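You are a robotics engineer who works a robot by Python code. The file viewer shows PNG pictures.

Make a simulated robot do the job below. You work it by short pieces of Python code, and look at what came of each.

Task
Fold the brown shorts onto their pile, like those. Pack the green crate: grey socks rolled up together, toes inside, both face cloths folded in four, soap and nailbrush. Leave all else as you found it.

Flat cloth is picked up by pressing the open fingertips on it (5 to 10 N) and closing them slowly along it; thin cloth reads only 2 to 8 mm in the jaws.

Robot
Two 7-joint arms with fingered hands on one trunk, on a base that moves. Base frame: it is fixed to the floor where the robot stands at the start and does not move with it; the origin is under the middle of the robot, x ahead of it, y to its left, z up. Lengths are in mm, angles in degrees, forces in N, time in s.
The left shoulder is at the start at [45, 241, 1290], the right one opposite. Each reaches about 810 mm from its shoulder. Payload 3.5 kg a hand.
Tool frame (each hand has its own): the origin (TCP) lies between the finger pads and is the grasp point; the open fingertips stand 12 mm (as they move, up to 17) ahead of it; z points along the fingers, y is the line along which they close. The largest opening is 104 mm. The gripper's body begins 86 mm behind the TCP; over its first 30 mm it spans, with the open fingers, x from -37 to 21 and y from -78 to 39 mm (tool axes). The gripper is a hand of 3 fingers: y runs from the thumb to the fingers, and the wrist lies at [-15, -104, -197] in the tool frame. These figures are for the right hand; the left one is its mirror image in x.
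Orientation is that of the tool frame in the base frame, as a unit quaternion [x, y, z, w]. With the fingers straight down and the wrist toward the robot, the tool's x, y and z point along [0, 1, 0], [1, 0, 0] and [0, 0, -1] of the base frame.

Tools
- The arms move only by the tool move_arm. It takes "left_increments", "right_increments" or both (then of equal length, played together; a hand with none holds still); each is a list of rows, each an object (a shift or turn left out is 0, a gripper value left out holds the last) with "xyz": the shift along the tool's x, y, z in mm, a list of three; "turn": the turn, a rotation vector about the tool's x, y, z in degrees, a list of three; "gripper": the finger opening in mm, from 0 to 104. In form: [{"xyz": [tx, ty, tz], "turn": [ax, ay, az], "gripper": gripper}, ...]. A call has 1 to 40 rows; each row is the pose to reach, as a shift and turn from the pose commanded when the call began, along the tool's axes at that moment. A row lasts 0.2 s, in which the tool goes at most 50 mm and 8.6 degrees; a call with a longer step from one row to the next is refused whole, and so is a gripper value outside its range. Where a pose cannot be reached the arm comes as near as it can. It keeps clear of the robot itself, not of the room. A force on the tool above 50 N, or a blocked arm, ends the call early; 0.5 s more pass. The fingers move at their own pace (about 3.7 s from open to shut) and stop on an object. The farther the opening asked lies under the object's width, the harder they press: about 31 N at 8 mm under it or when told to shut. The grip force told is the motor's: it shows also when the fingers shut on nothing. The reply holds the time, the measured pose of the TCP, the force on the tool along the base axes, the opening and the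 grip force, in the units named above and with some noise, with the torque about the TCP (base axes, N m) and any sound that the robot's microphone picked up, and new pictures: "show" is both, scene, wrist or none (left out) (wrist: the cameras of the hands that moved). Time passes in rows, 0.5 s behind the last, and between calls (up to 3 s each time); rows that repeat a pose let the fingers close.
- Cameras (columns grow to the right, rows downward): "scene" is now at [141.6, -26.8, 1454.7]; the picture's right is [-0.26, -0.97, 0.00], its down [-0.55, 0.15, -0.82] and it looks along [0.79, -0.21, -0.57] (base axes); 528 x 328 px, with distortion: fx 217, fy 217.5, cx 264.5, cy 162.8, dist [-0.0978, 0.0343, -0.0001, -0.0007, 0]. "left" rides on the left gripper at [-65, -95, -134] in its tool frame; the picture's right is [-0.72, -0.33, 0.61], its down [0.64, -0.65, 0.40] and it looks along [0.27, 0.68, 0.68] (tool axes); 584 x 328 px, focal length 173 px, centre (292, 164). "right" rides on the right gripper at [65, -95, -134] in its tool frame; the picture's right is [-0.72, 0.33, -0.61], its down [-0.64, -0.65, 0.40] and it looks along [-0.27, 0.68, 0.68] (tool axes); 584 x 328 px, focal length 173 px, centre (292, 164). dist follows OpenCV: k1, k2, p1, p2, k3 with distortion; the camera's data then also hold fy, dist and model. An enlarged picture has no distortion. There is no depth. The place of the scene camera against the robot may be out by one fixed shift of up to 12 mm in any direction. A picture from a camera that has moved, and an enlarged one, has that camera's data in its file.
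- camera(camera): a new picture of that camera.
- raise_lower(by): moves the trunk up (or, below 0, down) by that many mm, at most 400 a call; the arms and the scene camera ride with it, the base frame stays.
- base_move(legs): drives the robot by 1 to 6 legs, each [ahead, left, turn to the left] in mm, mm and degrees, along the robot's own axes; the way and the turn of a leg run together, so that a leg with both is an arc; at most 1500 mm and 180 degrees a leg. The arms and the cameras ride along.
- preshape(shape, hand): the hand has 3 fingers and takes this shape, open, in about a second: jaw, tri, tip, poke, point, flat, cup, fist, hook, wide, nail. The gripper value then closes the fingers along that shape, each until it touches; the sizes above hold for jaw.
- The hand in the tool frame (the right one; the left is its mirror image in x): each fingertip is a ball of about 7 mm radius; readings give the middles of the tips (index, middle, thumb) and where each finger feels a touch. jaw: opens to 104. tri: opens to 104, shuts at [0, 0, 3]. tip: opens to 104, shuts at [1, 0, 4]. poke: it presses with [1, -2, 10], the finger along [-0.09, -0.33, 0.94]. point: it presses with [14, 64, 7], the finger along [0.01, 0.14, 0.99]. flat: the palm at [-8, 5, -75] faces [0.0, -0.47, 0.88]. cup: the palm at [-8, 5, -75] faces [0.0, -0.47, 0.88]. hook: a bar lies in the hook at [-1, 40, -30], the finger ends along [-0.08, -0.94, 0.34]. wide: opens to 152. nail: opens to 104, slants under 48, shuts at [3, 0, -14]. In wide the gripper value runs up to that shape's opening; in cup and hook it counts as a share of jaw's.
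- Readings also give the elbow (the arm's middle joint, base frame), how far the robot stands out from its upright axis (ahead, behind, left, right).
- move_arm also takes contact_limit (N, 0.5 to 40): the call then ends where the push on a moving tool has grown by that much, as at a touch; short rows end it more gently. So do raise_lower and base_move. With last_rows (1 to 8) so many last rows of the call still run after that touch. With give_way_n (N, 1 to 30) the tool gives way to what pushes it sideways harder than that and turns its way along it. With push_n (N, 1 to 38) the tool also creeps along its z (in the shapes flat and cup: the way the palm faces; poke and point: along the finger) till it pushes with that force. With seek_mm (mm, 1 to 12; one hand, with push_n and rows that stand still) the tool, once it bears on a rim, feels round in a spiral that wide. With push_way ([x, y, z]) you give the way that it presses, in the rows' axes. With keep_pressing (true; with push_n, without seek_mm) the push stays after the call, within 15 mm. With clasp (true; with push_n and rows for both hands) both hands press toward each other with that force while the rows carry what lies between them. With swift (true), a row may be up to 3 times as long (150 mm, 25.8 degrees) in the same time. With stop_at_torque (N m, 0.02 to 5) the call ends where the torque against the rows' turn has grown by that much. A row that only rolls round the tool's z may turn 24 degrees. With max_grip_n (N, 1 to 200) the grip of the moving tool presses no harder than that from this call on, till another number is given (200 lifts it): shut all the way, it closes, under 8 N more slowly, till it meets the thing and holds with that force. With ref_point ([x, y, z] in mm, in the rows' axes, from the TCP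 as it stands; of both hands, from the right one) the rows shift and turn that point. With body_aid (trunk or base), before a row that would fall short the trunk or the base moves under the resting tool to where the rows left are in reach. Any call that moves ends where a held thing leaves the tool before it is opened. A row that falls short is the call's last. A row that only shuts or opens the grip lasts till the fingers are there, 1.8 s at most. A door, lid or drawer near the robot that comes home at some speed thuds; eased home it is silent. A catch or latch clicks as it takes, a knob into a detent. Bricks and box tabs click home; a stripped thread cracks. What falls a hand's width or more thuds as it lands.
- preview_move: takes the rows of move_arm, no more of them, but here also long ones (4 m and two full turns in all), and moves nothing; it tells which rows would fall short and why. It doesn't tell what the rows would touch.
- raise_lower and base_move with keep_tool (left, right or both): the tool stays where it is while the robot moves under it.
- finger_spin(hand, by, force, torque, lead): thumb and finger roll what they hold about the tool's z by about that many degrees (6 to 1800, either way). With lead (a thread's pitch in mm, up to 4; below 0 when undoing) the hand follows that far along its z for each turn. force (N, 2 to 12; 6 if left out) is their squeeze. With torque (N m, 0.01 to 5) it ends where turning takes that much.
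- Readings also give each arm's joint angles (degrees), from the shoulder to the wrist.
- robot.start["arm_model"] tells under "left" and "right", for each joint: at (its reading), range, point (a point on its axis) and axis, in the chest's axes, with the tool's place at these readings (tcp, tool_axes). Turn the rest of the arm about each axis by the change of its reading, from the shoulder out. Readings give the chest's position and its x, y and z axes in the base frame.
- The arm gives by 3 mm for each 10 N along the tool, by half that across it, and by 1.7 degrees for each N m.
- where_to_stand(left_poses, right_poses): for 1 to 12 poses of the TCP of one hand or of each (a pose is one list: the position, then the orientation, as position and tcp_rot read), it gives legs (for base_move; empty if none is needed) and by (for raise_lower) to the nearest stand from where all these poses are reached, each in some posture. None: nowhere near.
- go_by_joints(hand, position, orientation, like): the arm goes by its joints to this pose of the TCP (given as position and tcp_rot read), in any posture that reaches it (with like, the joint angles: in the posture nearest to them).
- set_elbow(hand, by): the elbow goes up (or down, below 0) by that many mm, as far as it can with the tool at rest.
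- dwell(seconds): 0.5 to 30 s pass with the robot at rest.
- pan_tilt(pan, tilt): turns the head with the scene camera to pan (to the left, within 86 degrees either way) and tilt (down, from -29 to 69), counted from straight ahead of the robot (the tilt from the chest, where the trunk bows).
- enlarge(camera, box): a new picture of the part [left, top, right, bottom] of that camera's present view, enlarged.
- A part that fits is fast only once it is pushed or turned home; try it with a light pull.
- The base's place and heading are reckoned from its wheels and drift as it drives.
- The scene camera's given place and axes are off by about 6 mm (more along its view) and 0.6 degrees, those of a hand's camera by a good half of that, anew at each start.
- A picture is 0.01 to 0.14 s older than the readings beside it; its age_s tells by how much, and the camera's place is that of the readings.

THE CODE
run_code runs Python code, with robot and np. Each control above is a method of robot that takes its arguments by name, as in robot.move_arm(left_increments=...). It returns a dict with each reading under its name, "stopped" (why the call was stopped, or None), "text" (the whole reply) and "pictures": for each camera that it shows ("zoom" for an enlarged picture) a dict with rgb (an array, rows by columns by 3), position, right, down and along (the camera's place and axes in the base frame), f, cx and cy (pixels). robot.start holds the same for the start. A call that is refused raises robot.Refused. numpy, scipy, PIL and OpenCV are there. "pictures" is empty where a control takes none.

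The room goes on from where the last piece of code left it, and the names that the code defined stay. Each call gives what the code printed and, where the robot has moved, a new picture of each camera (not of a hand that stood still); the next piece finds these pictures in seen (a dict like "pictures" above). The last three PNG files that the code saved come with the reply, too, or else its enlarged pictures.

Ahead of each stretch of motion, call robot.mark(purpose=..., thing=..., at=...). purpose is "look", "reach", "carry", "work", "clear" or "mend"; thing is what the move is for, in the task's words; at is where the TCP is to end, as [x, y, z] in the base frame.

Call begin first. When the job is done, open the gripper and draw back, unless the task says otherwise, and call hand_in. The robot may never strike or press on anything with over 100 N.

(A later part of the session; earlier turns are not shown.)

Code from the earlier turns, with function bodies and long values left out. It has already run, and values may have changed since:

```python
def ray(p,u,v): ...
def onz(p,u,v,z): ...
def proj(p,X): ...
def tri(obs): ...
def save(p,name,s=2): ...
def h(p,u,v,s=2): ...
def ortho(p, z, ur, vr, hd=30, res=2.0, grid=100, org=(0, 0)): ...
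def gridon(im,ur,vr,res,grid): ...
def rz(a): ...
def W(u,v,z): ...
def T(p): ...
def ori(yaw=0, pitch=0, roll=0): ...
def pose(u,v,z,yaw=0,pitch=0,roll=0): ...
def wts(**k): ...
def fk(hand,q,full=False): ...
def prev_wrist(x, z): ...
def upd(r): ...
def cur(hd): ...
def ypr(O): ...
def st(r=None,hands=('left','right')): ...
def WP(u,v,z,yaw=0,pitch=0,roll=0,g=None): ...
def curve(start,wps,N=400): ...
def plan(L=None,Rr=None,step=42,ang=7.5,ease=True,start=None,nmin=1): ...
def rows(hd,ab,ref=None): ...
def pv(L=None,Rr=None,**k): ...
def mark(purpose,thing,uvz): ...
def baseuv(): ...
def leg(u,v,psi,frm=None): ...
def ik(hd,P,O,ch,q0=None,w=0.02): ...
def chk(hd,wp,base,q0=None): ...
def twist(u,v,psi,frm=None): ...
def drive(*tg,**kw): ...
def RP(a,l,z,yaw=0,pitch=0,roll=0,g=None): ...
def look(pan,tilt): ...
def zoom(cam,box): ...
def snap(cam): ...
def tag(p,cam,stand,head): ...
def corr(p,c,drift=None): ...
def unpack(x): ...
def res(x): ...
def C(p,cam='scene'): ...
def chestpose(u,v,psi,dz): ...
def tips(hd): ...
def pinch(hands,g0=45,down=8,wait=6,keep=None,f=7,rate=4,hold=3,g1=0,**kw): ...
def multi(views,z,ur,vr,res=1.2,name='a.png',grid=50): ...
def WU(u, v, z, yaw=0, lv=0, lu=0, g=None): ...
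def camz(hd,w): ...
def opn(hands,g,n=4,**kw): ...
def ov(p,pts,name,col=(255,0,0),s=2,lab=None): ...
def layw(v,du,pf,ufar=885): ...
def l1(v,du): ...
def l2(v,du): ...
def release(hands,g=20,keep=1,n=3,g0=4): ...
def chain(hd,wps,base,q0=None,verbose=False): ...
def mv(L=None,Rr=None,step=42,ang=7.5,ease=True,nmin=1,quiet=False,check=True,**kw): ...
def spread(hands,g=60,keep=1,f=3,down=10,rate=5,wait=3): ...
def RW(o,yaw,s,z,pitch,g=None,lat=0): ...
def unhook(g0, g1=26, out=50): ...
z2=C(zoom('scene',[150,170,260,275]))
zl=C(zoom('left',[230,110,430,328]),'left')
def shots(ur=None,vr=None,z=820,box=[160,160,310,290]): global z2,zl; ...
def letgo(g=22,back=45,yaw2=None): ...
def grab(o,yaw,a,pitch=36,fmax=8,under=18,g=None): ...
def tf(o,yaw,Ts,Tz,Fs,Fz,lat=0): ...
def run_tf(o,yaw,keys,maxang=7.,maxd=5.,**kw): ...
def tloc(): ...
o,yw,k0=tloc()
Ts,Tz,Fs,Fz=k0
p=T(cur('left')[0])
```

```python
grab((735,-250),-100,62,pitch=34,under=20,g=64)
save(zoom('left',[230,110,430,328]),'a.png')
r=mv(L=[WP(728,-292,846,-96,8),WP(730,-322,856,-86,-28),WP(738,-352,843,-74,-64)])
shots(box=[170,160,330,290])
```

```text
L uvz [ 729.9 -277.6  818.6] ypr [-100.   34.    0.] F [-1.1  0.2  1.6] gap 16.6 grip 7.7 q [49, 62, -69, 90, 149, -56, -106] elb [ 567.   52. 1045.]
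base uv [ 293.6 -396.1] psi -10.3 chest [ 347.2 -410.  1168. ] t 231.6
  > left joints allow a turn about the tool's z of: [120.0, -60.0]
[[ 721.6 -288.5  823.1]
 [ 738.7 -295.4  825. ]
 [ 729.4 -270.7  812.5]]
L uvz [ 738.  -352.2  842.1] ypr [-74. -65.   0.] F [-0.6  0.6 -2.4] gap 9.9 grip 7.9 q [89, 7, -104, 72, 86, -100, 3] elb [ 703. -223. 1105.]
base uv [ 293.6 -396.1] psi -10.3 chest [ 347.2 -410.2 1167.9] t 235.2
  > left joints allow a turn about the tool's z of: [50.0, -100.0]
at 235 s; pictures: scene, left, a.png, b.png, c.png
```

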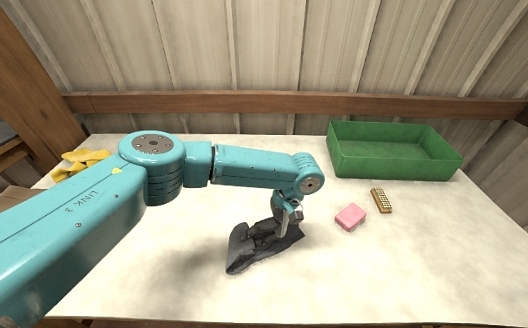

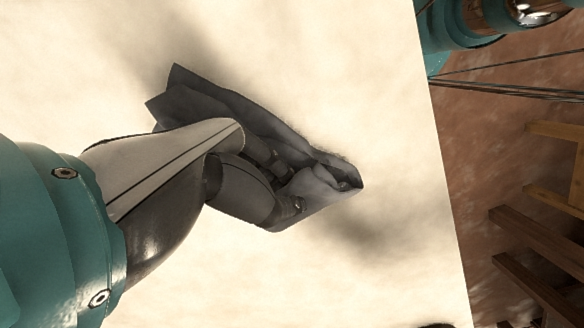

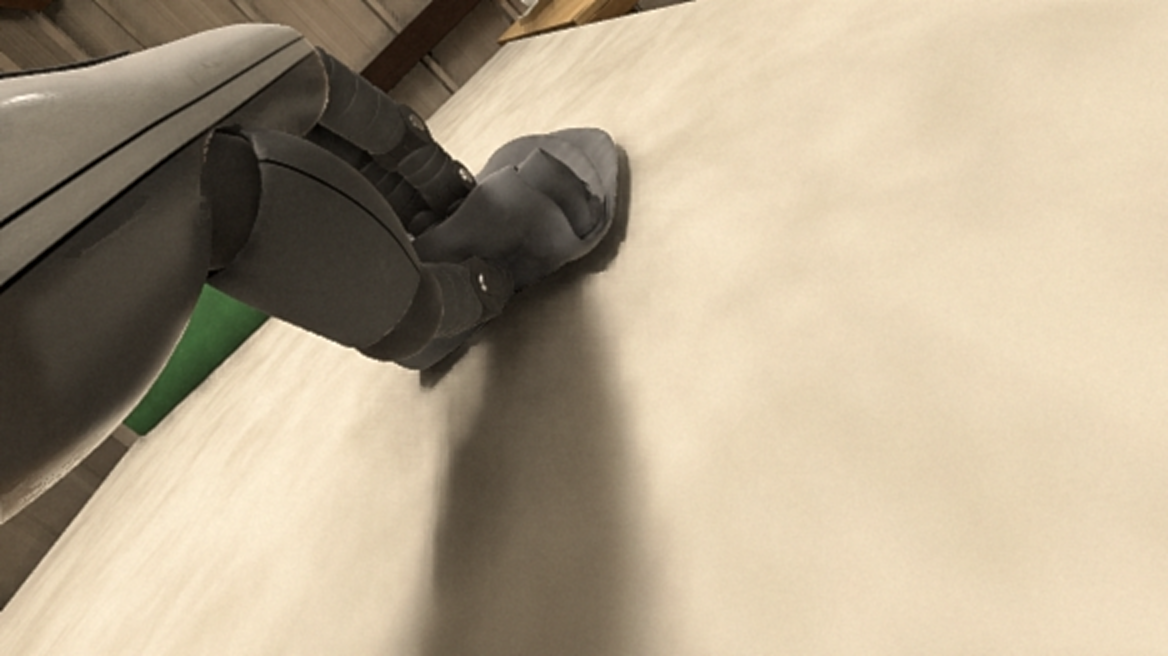

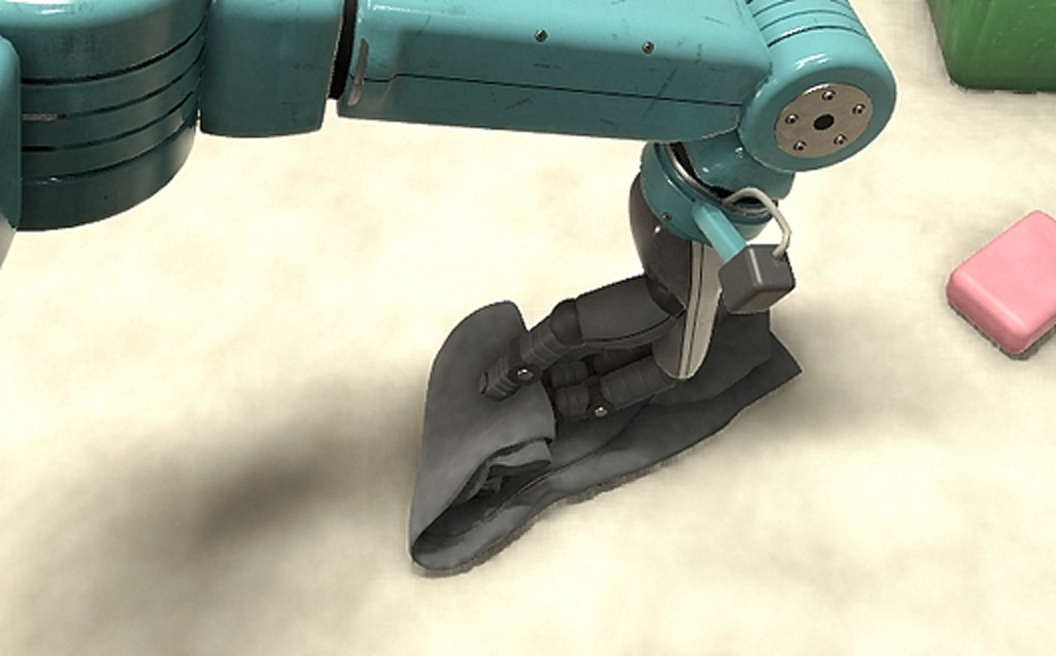

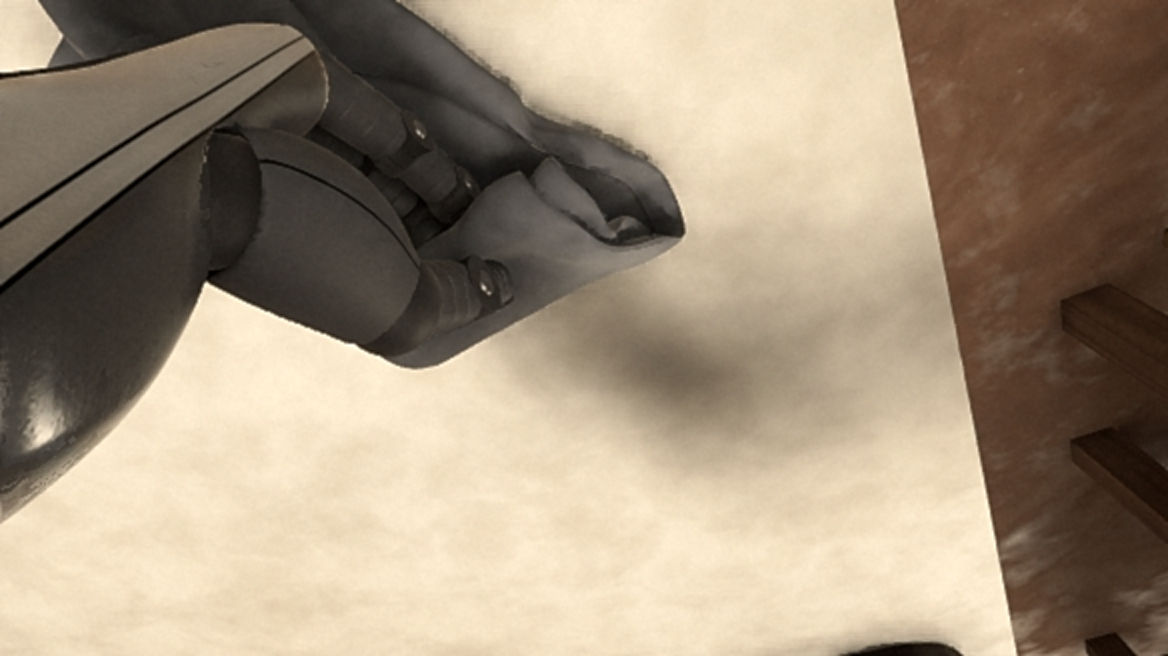

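```python
def pinout(zt=835):
    o,yw,k0=tloc();Ts,Tz,Fs,Fz=k0
    return run_tf(o,yw,[k0,[Ts+3,Tz-1,Fs+14,Fz-4],[Ts+7,Tz-6,Fs+30,Fz-6],[Ts+12,zt,Fs+55,826]])
r=pinout(836)
p=T(cur('left')[0])
r=mv(L=[RW(p,-74,-5,870,2,52),RW(p,-76,-60,878,25,66)])
shots((630,860),(-520,-260),z=825,box=[190,180,330,290])
```

```text
L uvz [ 747.1 -383.   835.3] ypr [-74. -10.  -0.] F [ 0.3  0.4 -0.2] gap 35.6 grip 0.1 q [81, 41, -90, 110, 70, -57, 8] elb [ 672.  -48. 1089.]
base uv [ 293.6 -396.1] psi -10.3 chest [ 347.1 -410.1 1168.2] t 237.8
  > left joints allow a turn about the tool's z of: [170.0, -160.0]
L uvz [ 733.1 -325.2  878. ] ypr [-76.  25.  -0.] F [-0.4  0.   0.6] gap 65.8 grip 0.1 q [64, 71, -82, 122, 107, -17, -45] elb [ 561.   77. 1097.]
base uv [ 293.6 -396.1] psi -10.3 chest [ 347.2 -410.2 1168.1] t 239.6
  > left joints allow a turn about the tool's z of: [190.0, 0.0]
at 240 s; pictures: scene, left, b.png, c.png, a.png
```

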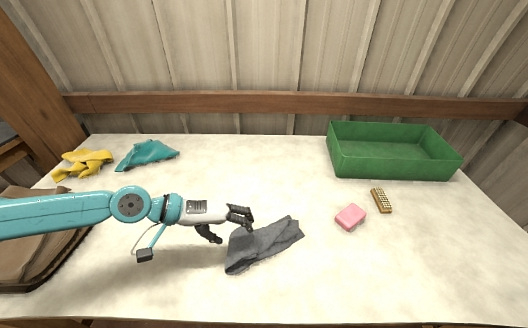

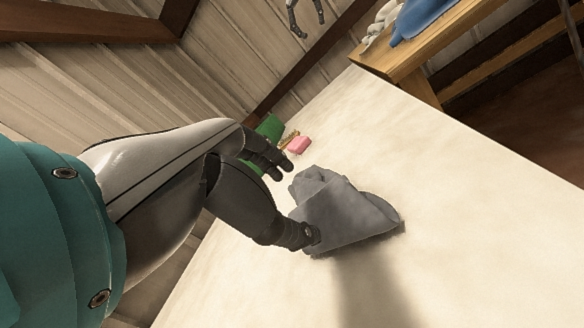

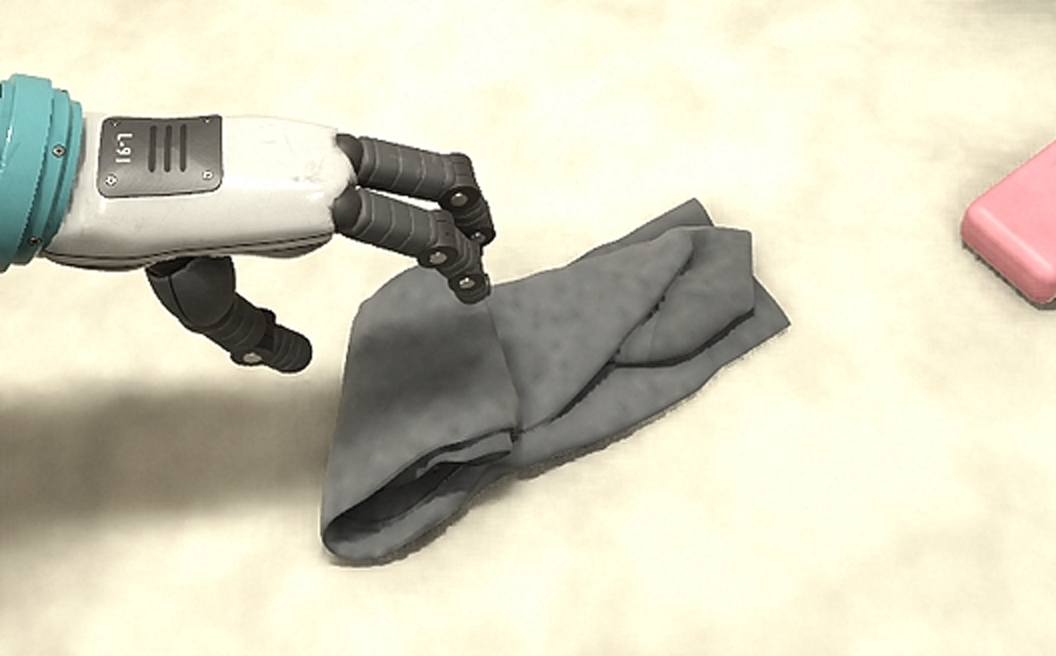

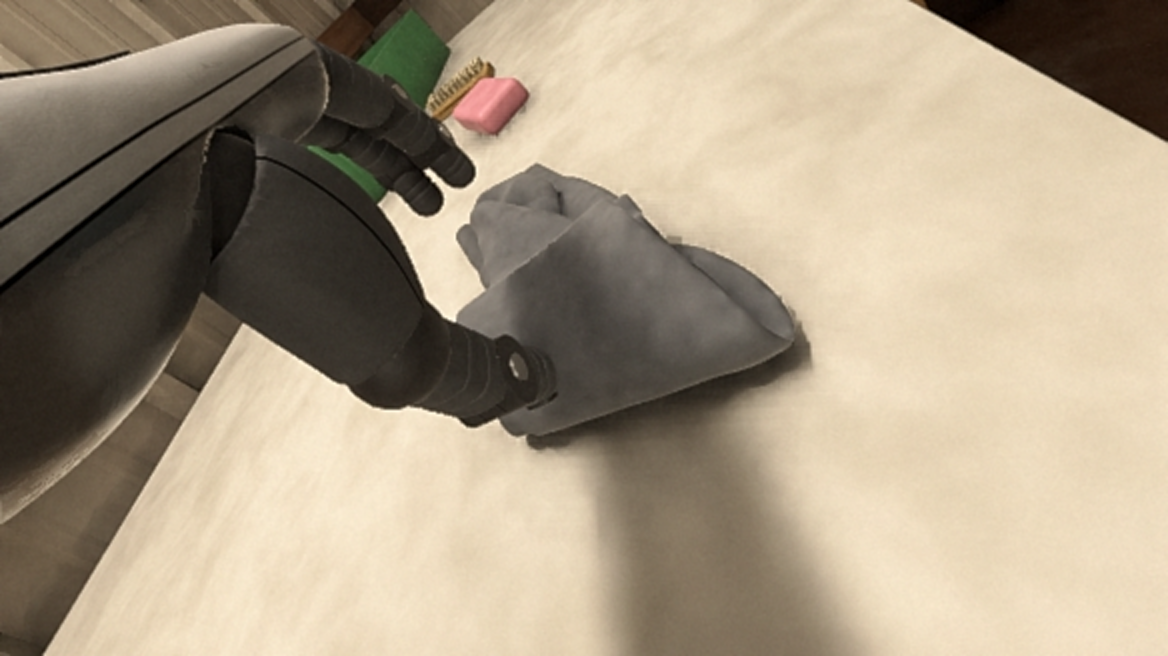

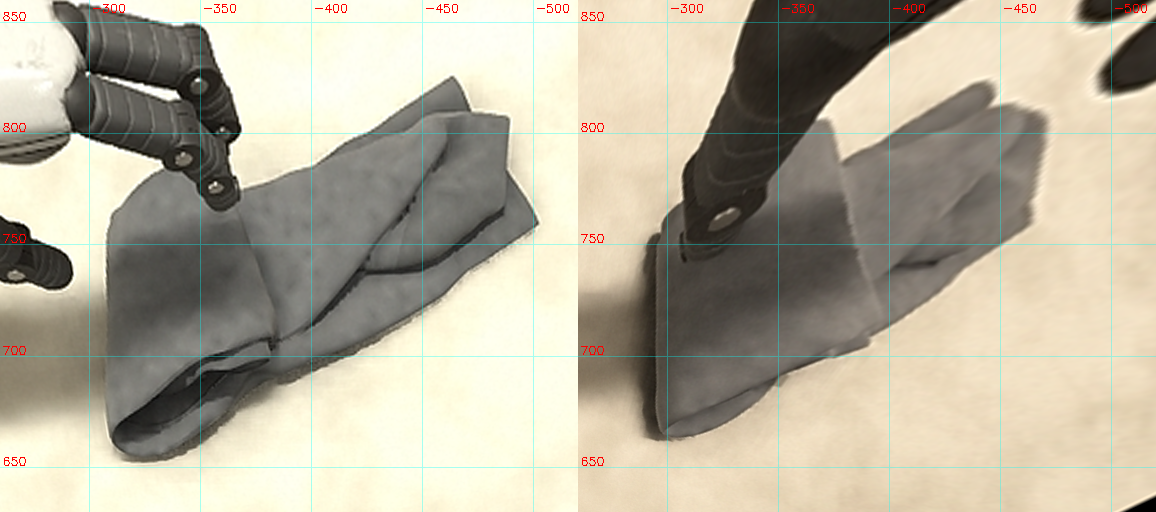

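```python
grab((723,-304),-76,65,pitch=30,under=24,g=70)
save(zoom('left',[230,110,430,328]),'a.png')
r=mv(L=[WP(735,-346,848,-74,5),WP(745,-372,858,-70,-30),WP(757,-399,845,-66,-64)])
shots(box=[190,160,350,290])
```

```text
L uvz [ 731.3 -336.7  818.6] ypr [-76.  30.   0.] F [-0.6  1.5  4.3] gap 22.6 grip 8.4 q [43, 64, -69, 113, 129, -15, -79] elb [ 549.   62. 1042.]
base uv [ 293.6 -396.1] psi -10.3 chest [ 346.9 -410.  1168.2] t 243.7
  > left joints allow a turn about the tool's z of: [250.0, -60.0]
[[ 729.4 -352.9  823.9]
 [ 745.3 -348.6  823.7]
 [ 728.3 -326.1  811.4]]
L uvz [ 756.8 -399.5  843.3] ypr [-66. -64.   0.] F [-0.3 -0.3 -2.2] gap 8.6 grip 7.7 q [91, -6, -109, 49, 95, -98, -1] elb [ 687. -286. 1112.]
base uv [ 293.6 -396.1] psi -10.3 chest [ 347.1 -410.1 1168.3] t 247.2
  > left joints allow a turn about the tool's z of: [20.0, -80.0]
at 248 s; pictures: scene, left, a.png, b.png, c.png
```

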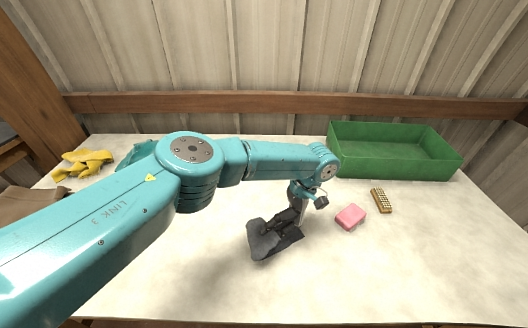

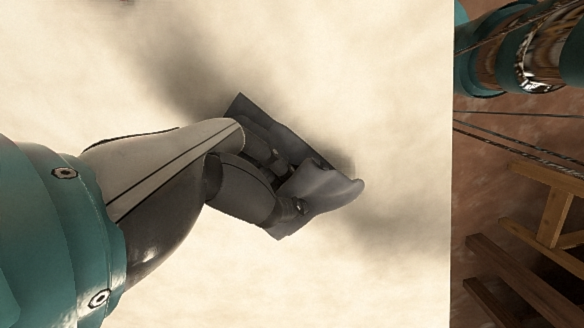

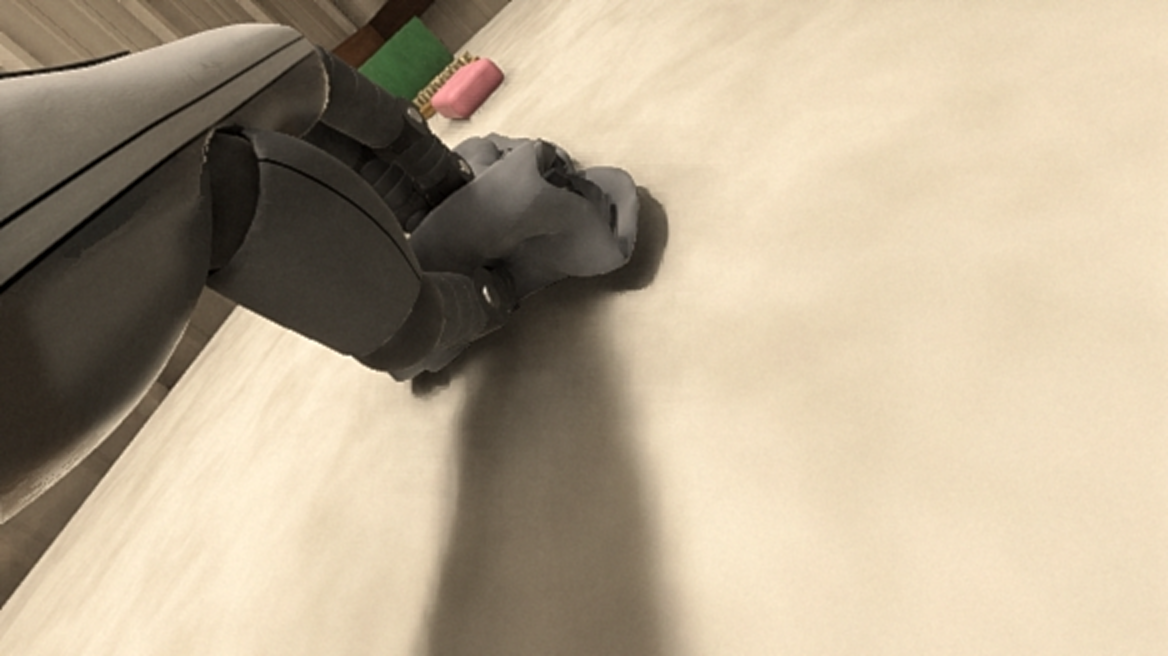

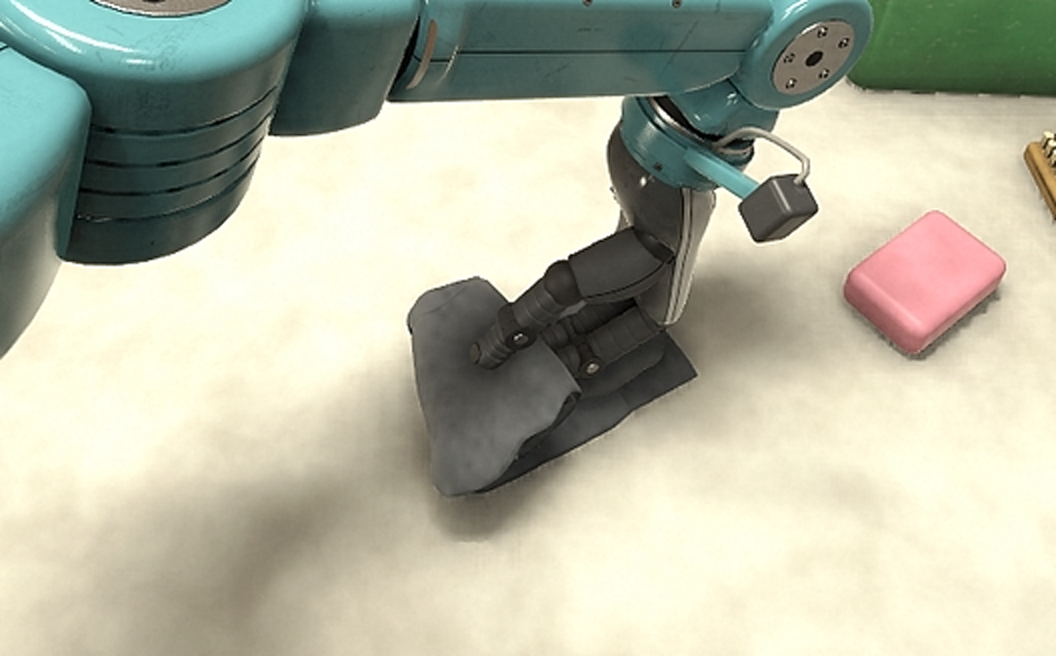

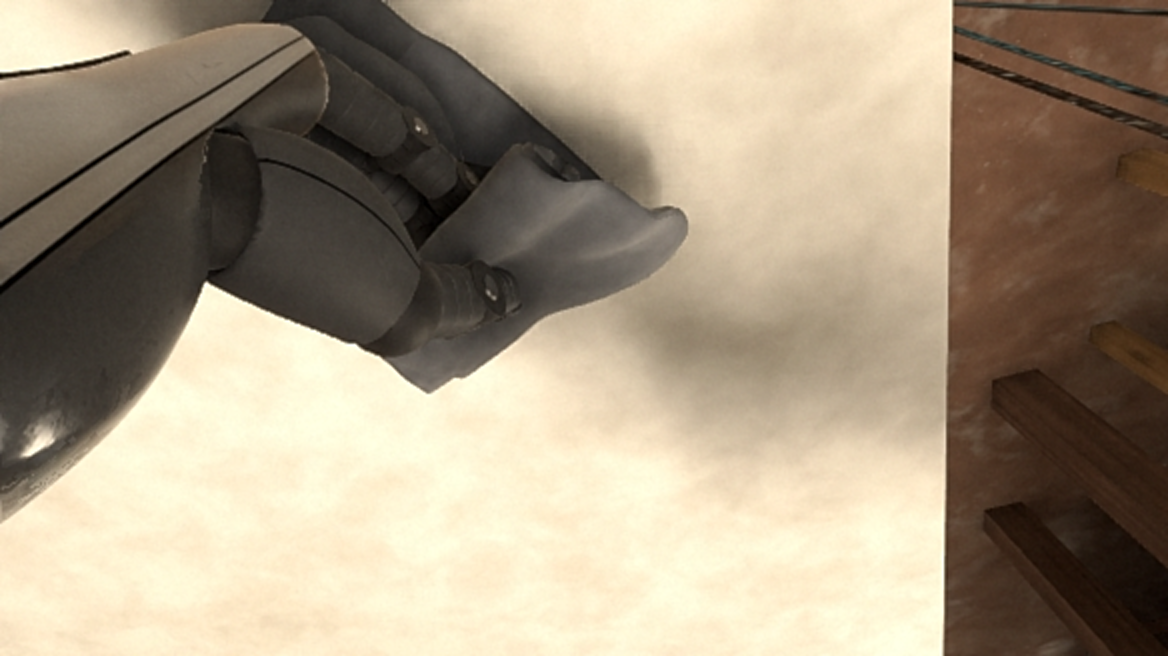

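```python
o,yw,k0=tloc();Ts,Tz,Fs,Fz=k0;print(np.array(k0))
r=run_tf(o,yw,[k0,[Ts+7,Tz-1,Fs+18,Fz-4],[Ts+16,Tz-5,Fs+40,Fz-6],[Ts+26,840,Fs+70,828]])
shots(box=[190,160,350,290]);save(z2,'a.png')
p=T(cur('left')[0])
r=mv(L=[RW(p,-66,-5,880,2,55),RW(p,-68,-66,888,25,70)])
shots(box=[200,180,340,290])
```

```text
[ -9.  854.3   1.5 831. ]
L uvz [ 774.7 -440.2  838.2] ypr [-66. -12.  -0.] F [ 0.   0.7 -0.4] gap 39.5 grip 0.0 q [89, 28, -98, 98, 71, -55, 19] elb [ 701. -114. 1112.]
base uv [ 293.6 -396.1] psi -10.3 chest [ 347.2 -410.3 1168.1] t 251.5
  > left joints allow a turn about the tool's z of: [90.0, -160.0]
L uvz [ 750.5 -379.3  887.5] ypr [-68.  25.   0.] F [-1.  -0.2  0.3] gap 70.5 grip 0.0 q [72, 62, -89, 124, 44, -18, 24] elb [ 600.   46. 1089.]
base uv [ 293.6 -396.1] psi -10.3 chest [ 347.2 -410.  1168.1] t 254.8
  > left joints allow a turn about the tool's z of: [10.0, -100.0]
at 255 s; pictures: scene, left, a.png, b.png, c.png
```

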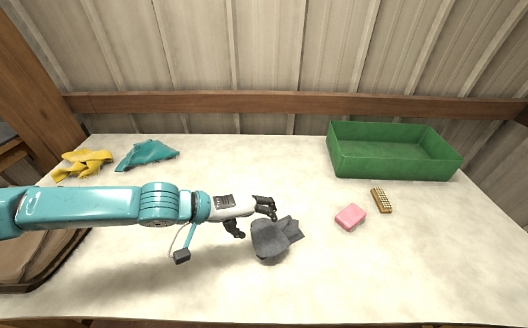

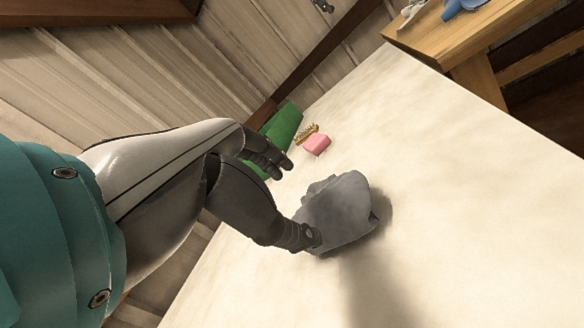

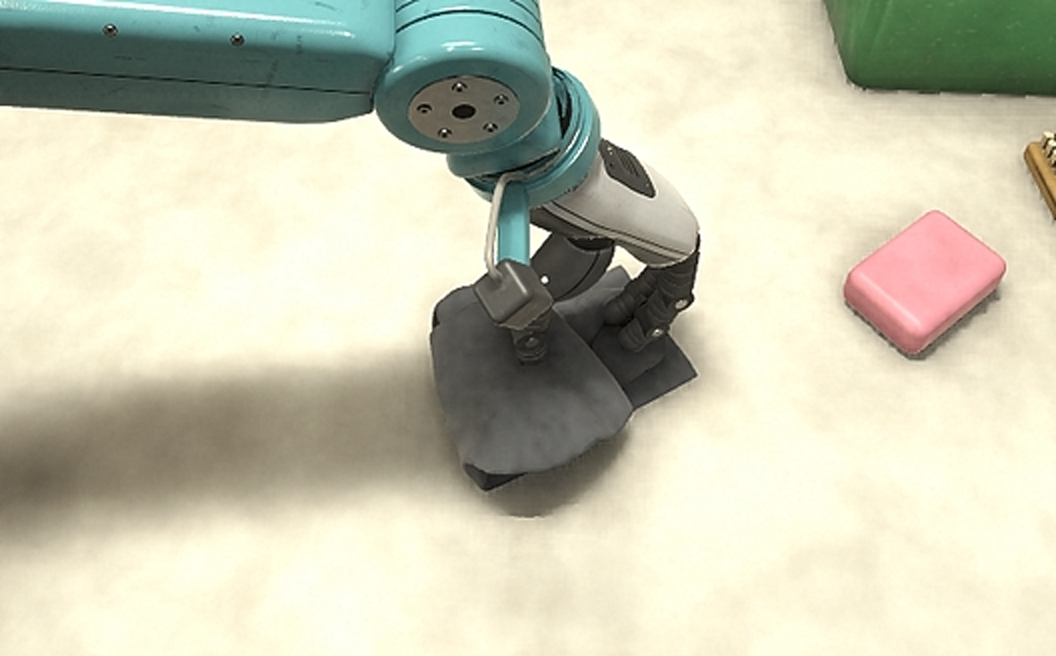

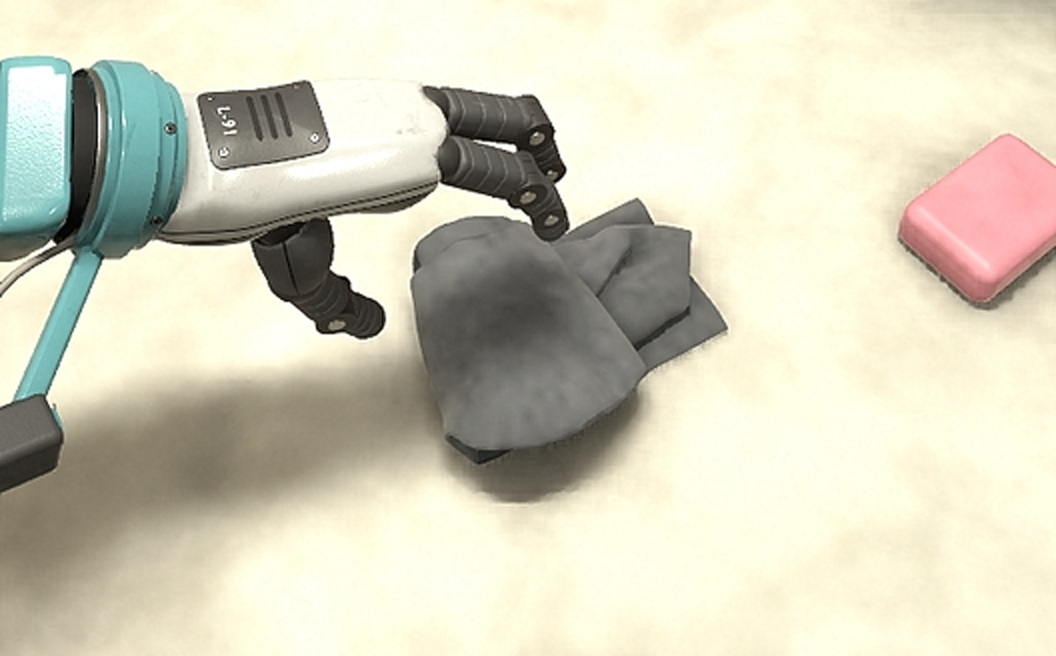

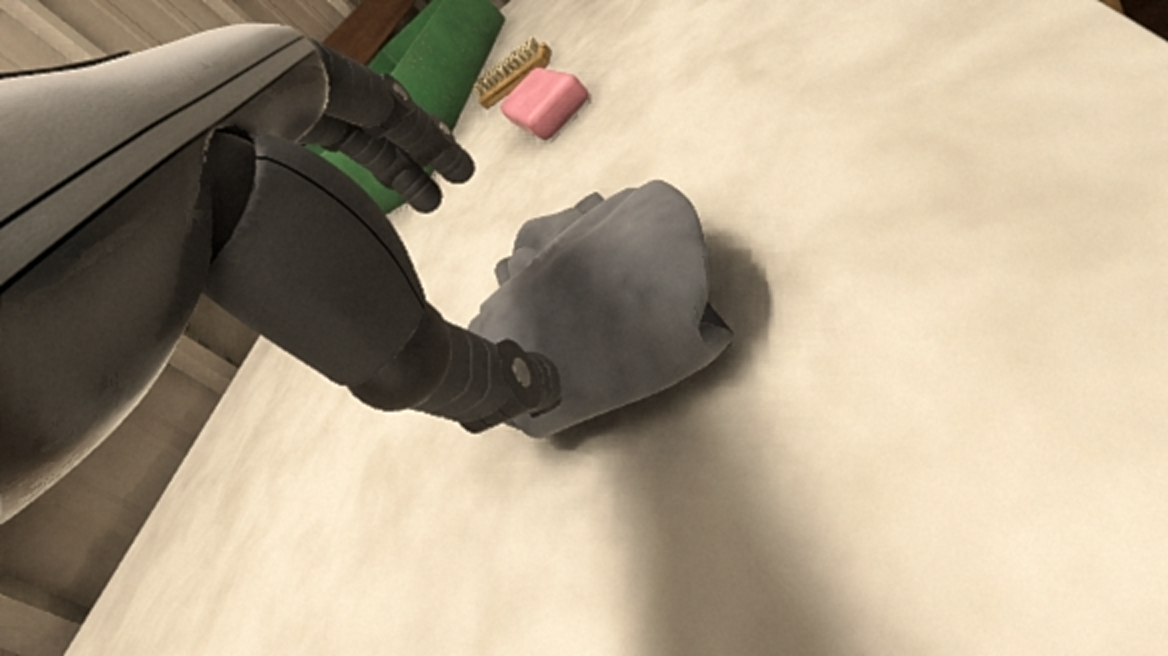

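```python
multi([z2,zl],825,(660,880),(-540,-320),res=.45)
X_,e=tri([h(z2,483,463),h(zl,732,337)]);print(T(X_),e)
X_,e=tri([h(z2,640,370),h(zl,668,182)]);print(T(X_),e)
print([T(onz(*h(zl,650,392),z)) for z in(810,820)],T(onz(*h(z2,727,330),803)),T(onz(*h(z2,640,198),803)))
```

```text
[ 709.5 -394.2  795.9] [2.1, 2.1]
[ 726.1 -460.5  825.6] [8.3, 8.3]
[array([ 736.7, -370.8,  810. ]), array([ 730.3, -364.5,  820. ])] [ 769.1 -504.9  803. ] [ 841.5 -469.2  803. ]
at 255 s; pictures: a.png
```

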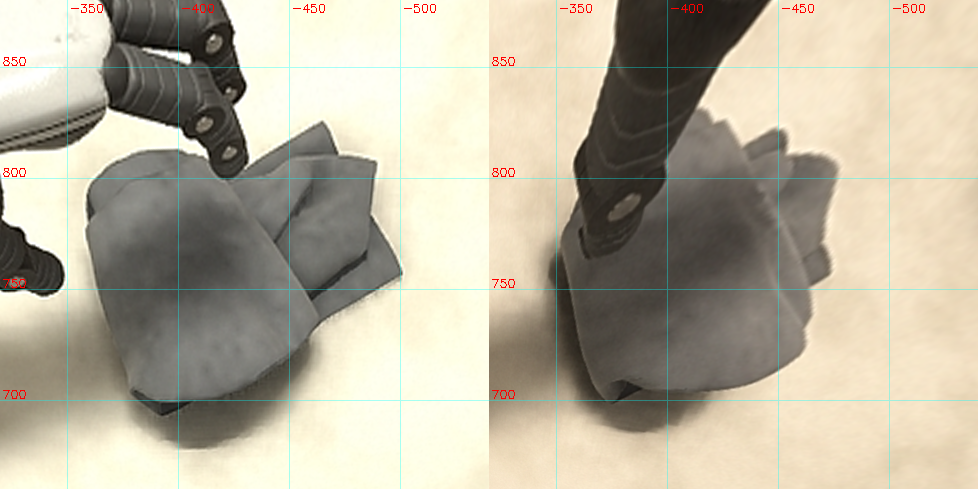

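```python
grab((748,-365),-70,76,pitch=26,under=28,g=78)
save(zoom('left',[230,110,430,328]),'a.png')
r=mv(L=[WP(760,-400,850,-70,2),WP(760,-404,860,-69,-30),WP(759,-408,846,-68,-62)])
shots(box=[190,160,350,290])
```

```text
L uvz [ 761.1 -400.9  819.1] ypr [-70.  26.  -0.] F [-1.3  0.9  5.4] gap 22.6 grip 8.1 q [66, 54, -92, 111, 42, -9, 19] elb [ 615.   15. 1052.]
base uv [ 293.6 -396.1] psi -10.3 chest [ 346.9 -410.  1168.1] t 259.6
  > left joints allow a turn about the tool's z of: [280.0, -130.0]
[[ 760.8 -418.4  823.9]
 [ 777.7 -413.5  824.3]
 [ 756.3 -389.8  810.8]]
L uvz [ 758.9 -408.6  844. ] ypr [-68. -62.  -0.] F [-1.4 -0.1 -2.2] gap 16.9 grip 8.3 q [92, -6, -109, 50, 96, -96, -2] elb [ 687. -288. 1116.]
base uv [ 293.6 -396.1] psi -10.3 chest [ 347.4 -409.9 1167.6] t 263.2
  > left joints allow a turn about the tool's z of: [20.0, -80.0]
at 264 s; pictures: scene, left, a.png, b.png, c.png
```

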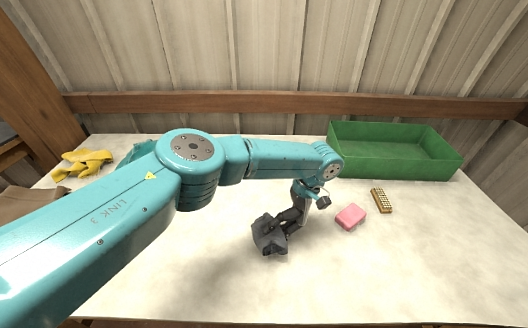

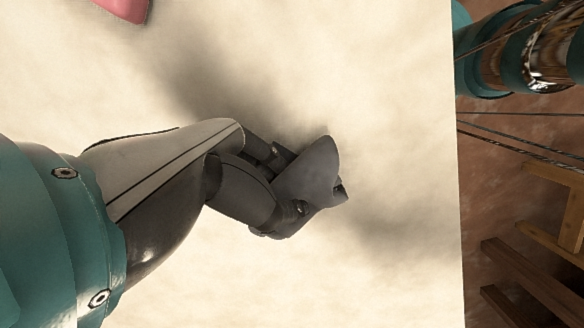

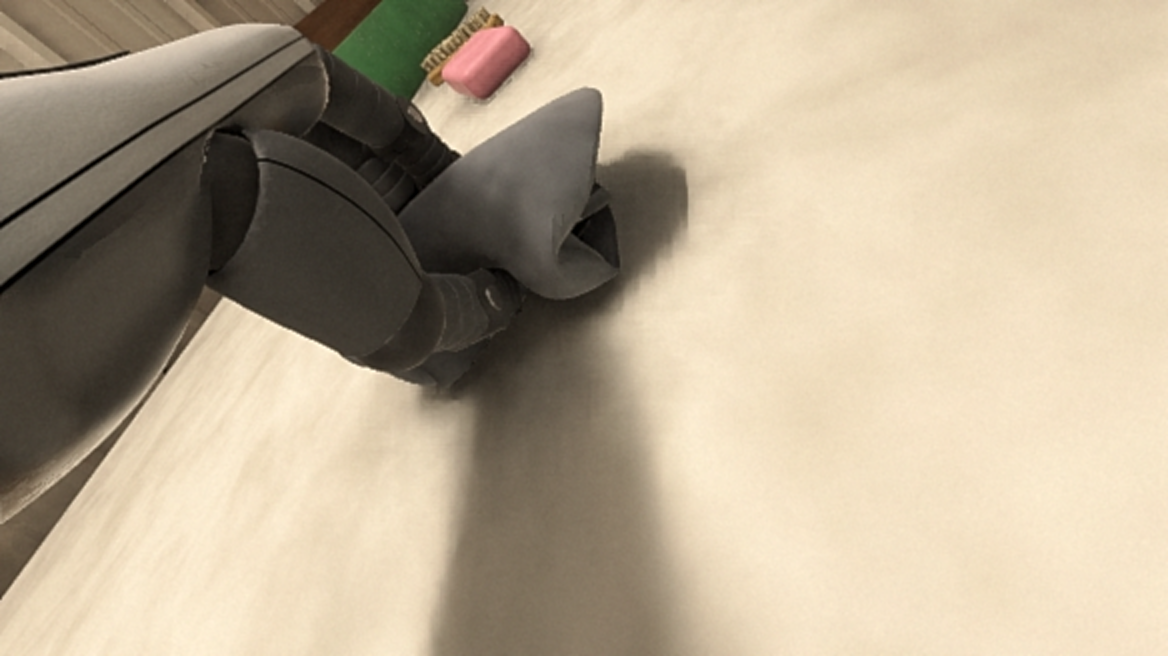

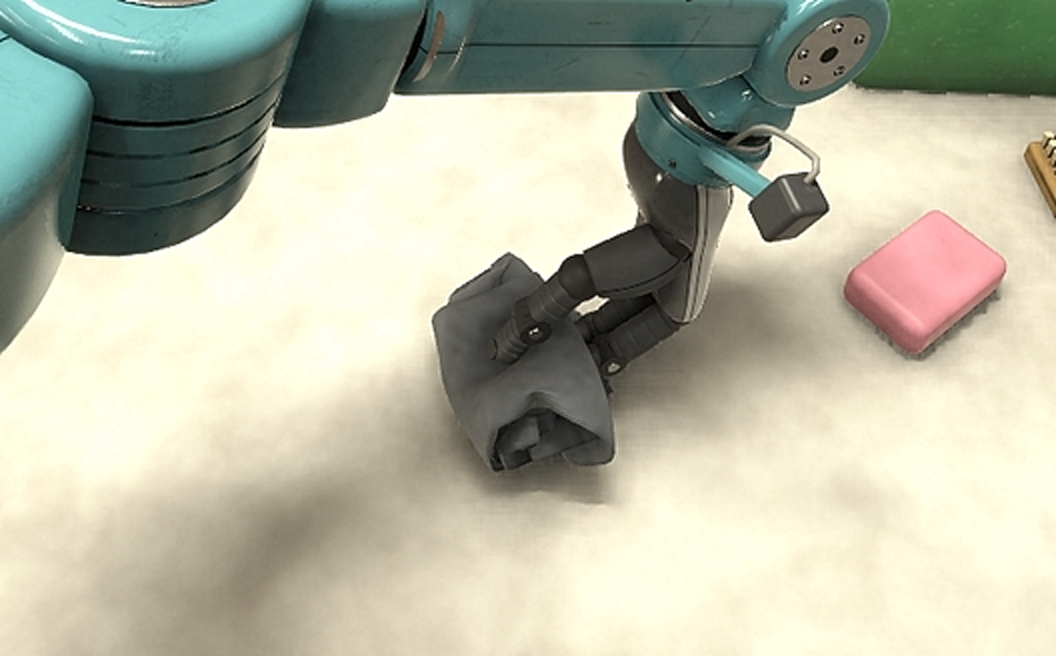

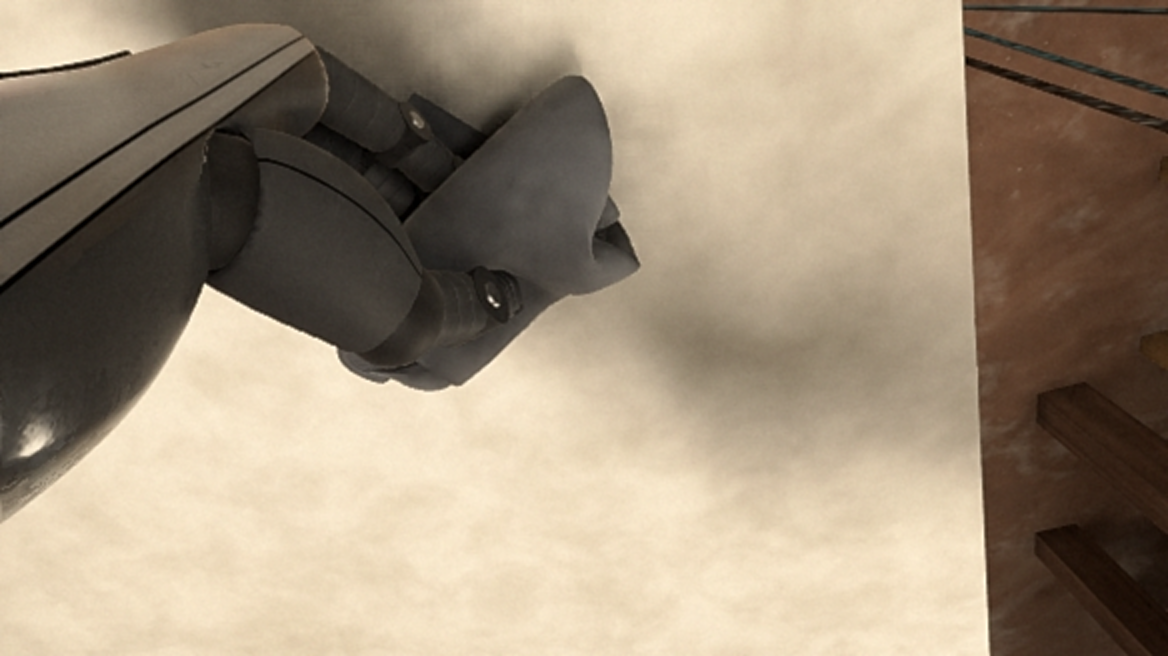

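```python
o,yw,k0=tloc();Ts,Tz,Fs,Fz=k0;print(np.array(k0))
r=run_tf(o,yw,[k0,[Ts+8,Tz-1,Fs+20,Fz-4],[Ts+20,Tz-5,Fs+46,Fz-5],[Ts+36,842,Fs+80,832]])
mark('clear','grey socks',(760,-200,960))
p=T(cur('left')[0])
r=mv(L=[RW(p,-68,-5,900,-5,55),WP(770,-230,950,-60,5,g=55)])
z2=C(zoom('scene',[230,190,340,275]));save(z2,'b.png');zl=C(zoom('left',[230,60,430,220]),'left');save(zl,'c.png')
multi([z2,zl],830,(660,880),(-540,-320),res=.45)
```

```text
[ -8.7 855.8   4.4 830.1]
L uvz [ 780.3 -460.   840.9] ypr [-68. -10.   0.] F [-0.3  0.7 -0.3] gap 43.4 grip 0.0 q [90, 25, -98, 96, 72, -53, 18] elb [ 704. -125. 1112.]
base uv [ 293.6 -396.1] psi -10.3 chest [ 347.4 -410.1 1167.2] t 266.2
  > left joints allow a turn about the tool's z of: [90.0, -150.0]
L uvz [ 770.7 -230.1  949.5] ypr [-60.   5.   0.] F [-0.3 -0.7  0. ] gap 52.5 grip 0.1 q [92, 80, -88, 125, 90, -44, -6] elb [ 542.   96. 1156.]
base uv [ 293.6 -396.2] psi -10.3 chest [ 347.3 -410.1 1168. ] t 268.5
  > left joints allow a turn about the tool's z of: [180.0, -150.0]
at 269 s; pictures: scene, left, b.png, c.png, a.png
```

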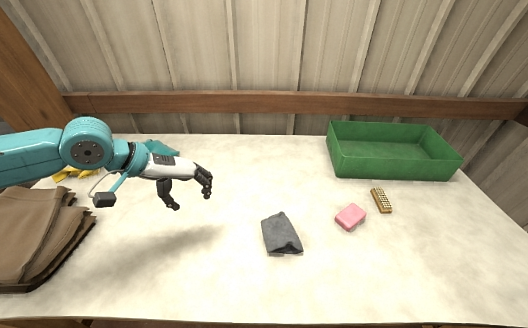

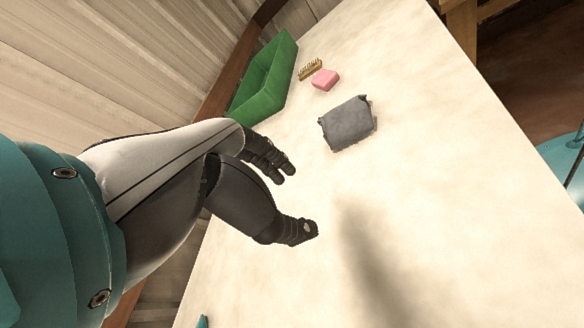

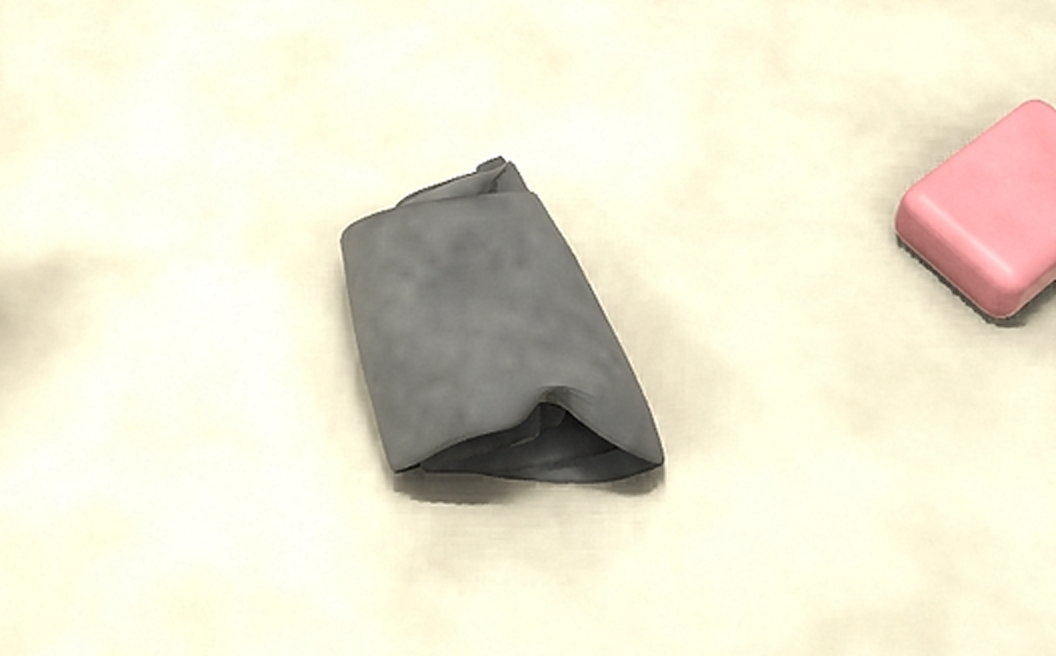

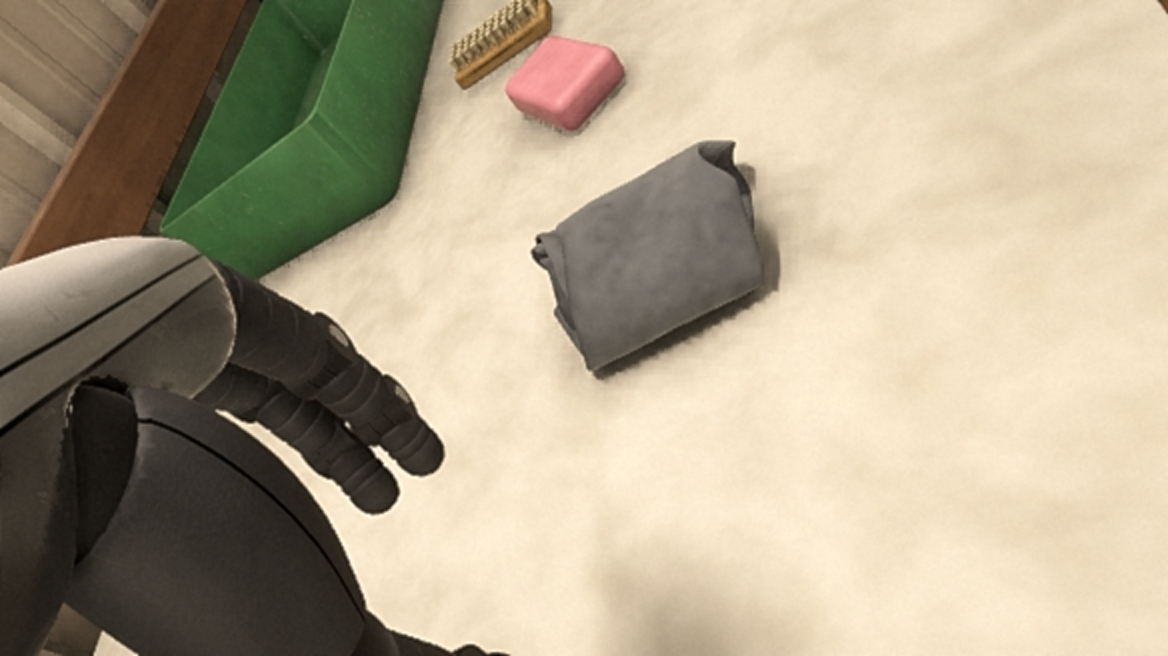

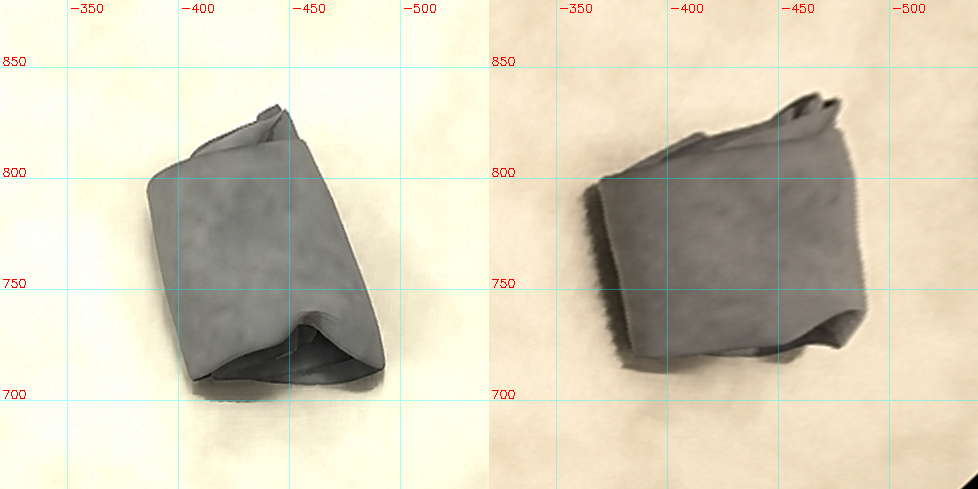

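```python
mark('reach','rolled grey socks',(764,-437,814))
Rw=[WP(740,-740,960,25,5,g=70),WP(765,-520,915,85,0,g=100),WP(764,-437,875,106,0,g=100),WP(764,-437,815,106,0,g=100)]
r=mv(Rr=Rw)
save(zoom('right',[170,130,350,300]),'a.png')
```

```text
R uvz [ 763.5 -436.8  815.7] ypr [106.  -0.   0.] F [-0.2 -0.5  0.2] gap 94.9 grip 0.1 q [65, 4, -60, 65, 82, -81, -68] elb [ 578. -693. 1005.]
base uv [ 293.6 -396.1] psi -10.3 chest [ 347.3 -410.1 1167.9] t 273.3
  > right joints allow a turn about the tool's z of: [150.0, -40.0]
at 273 s; pictures: scene, right, a.png
```

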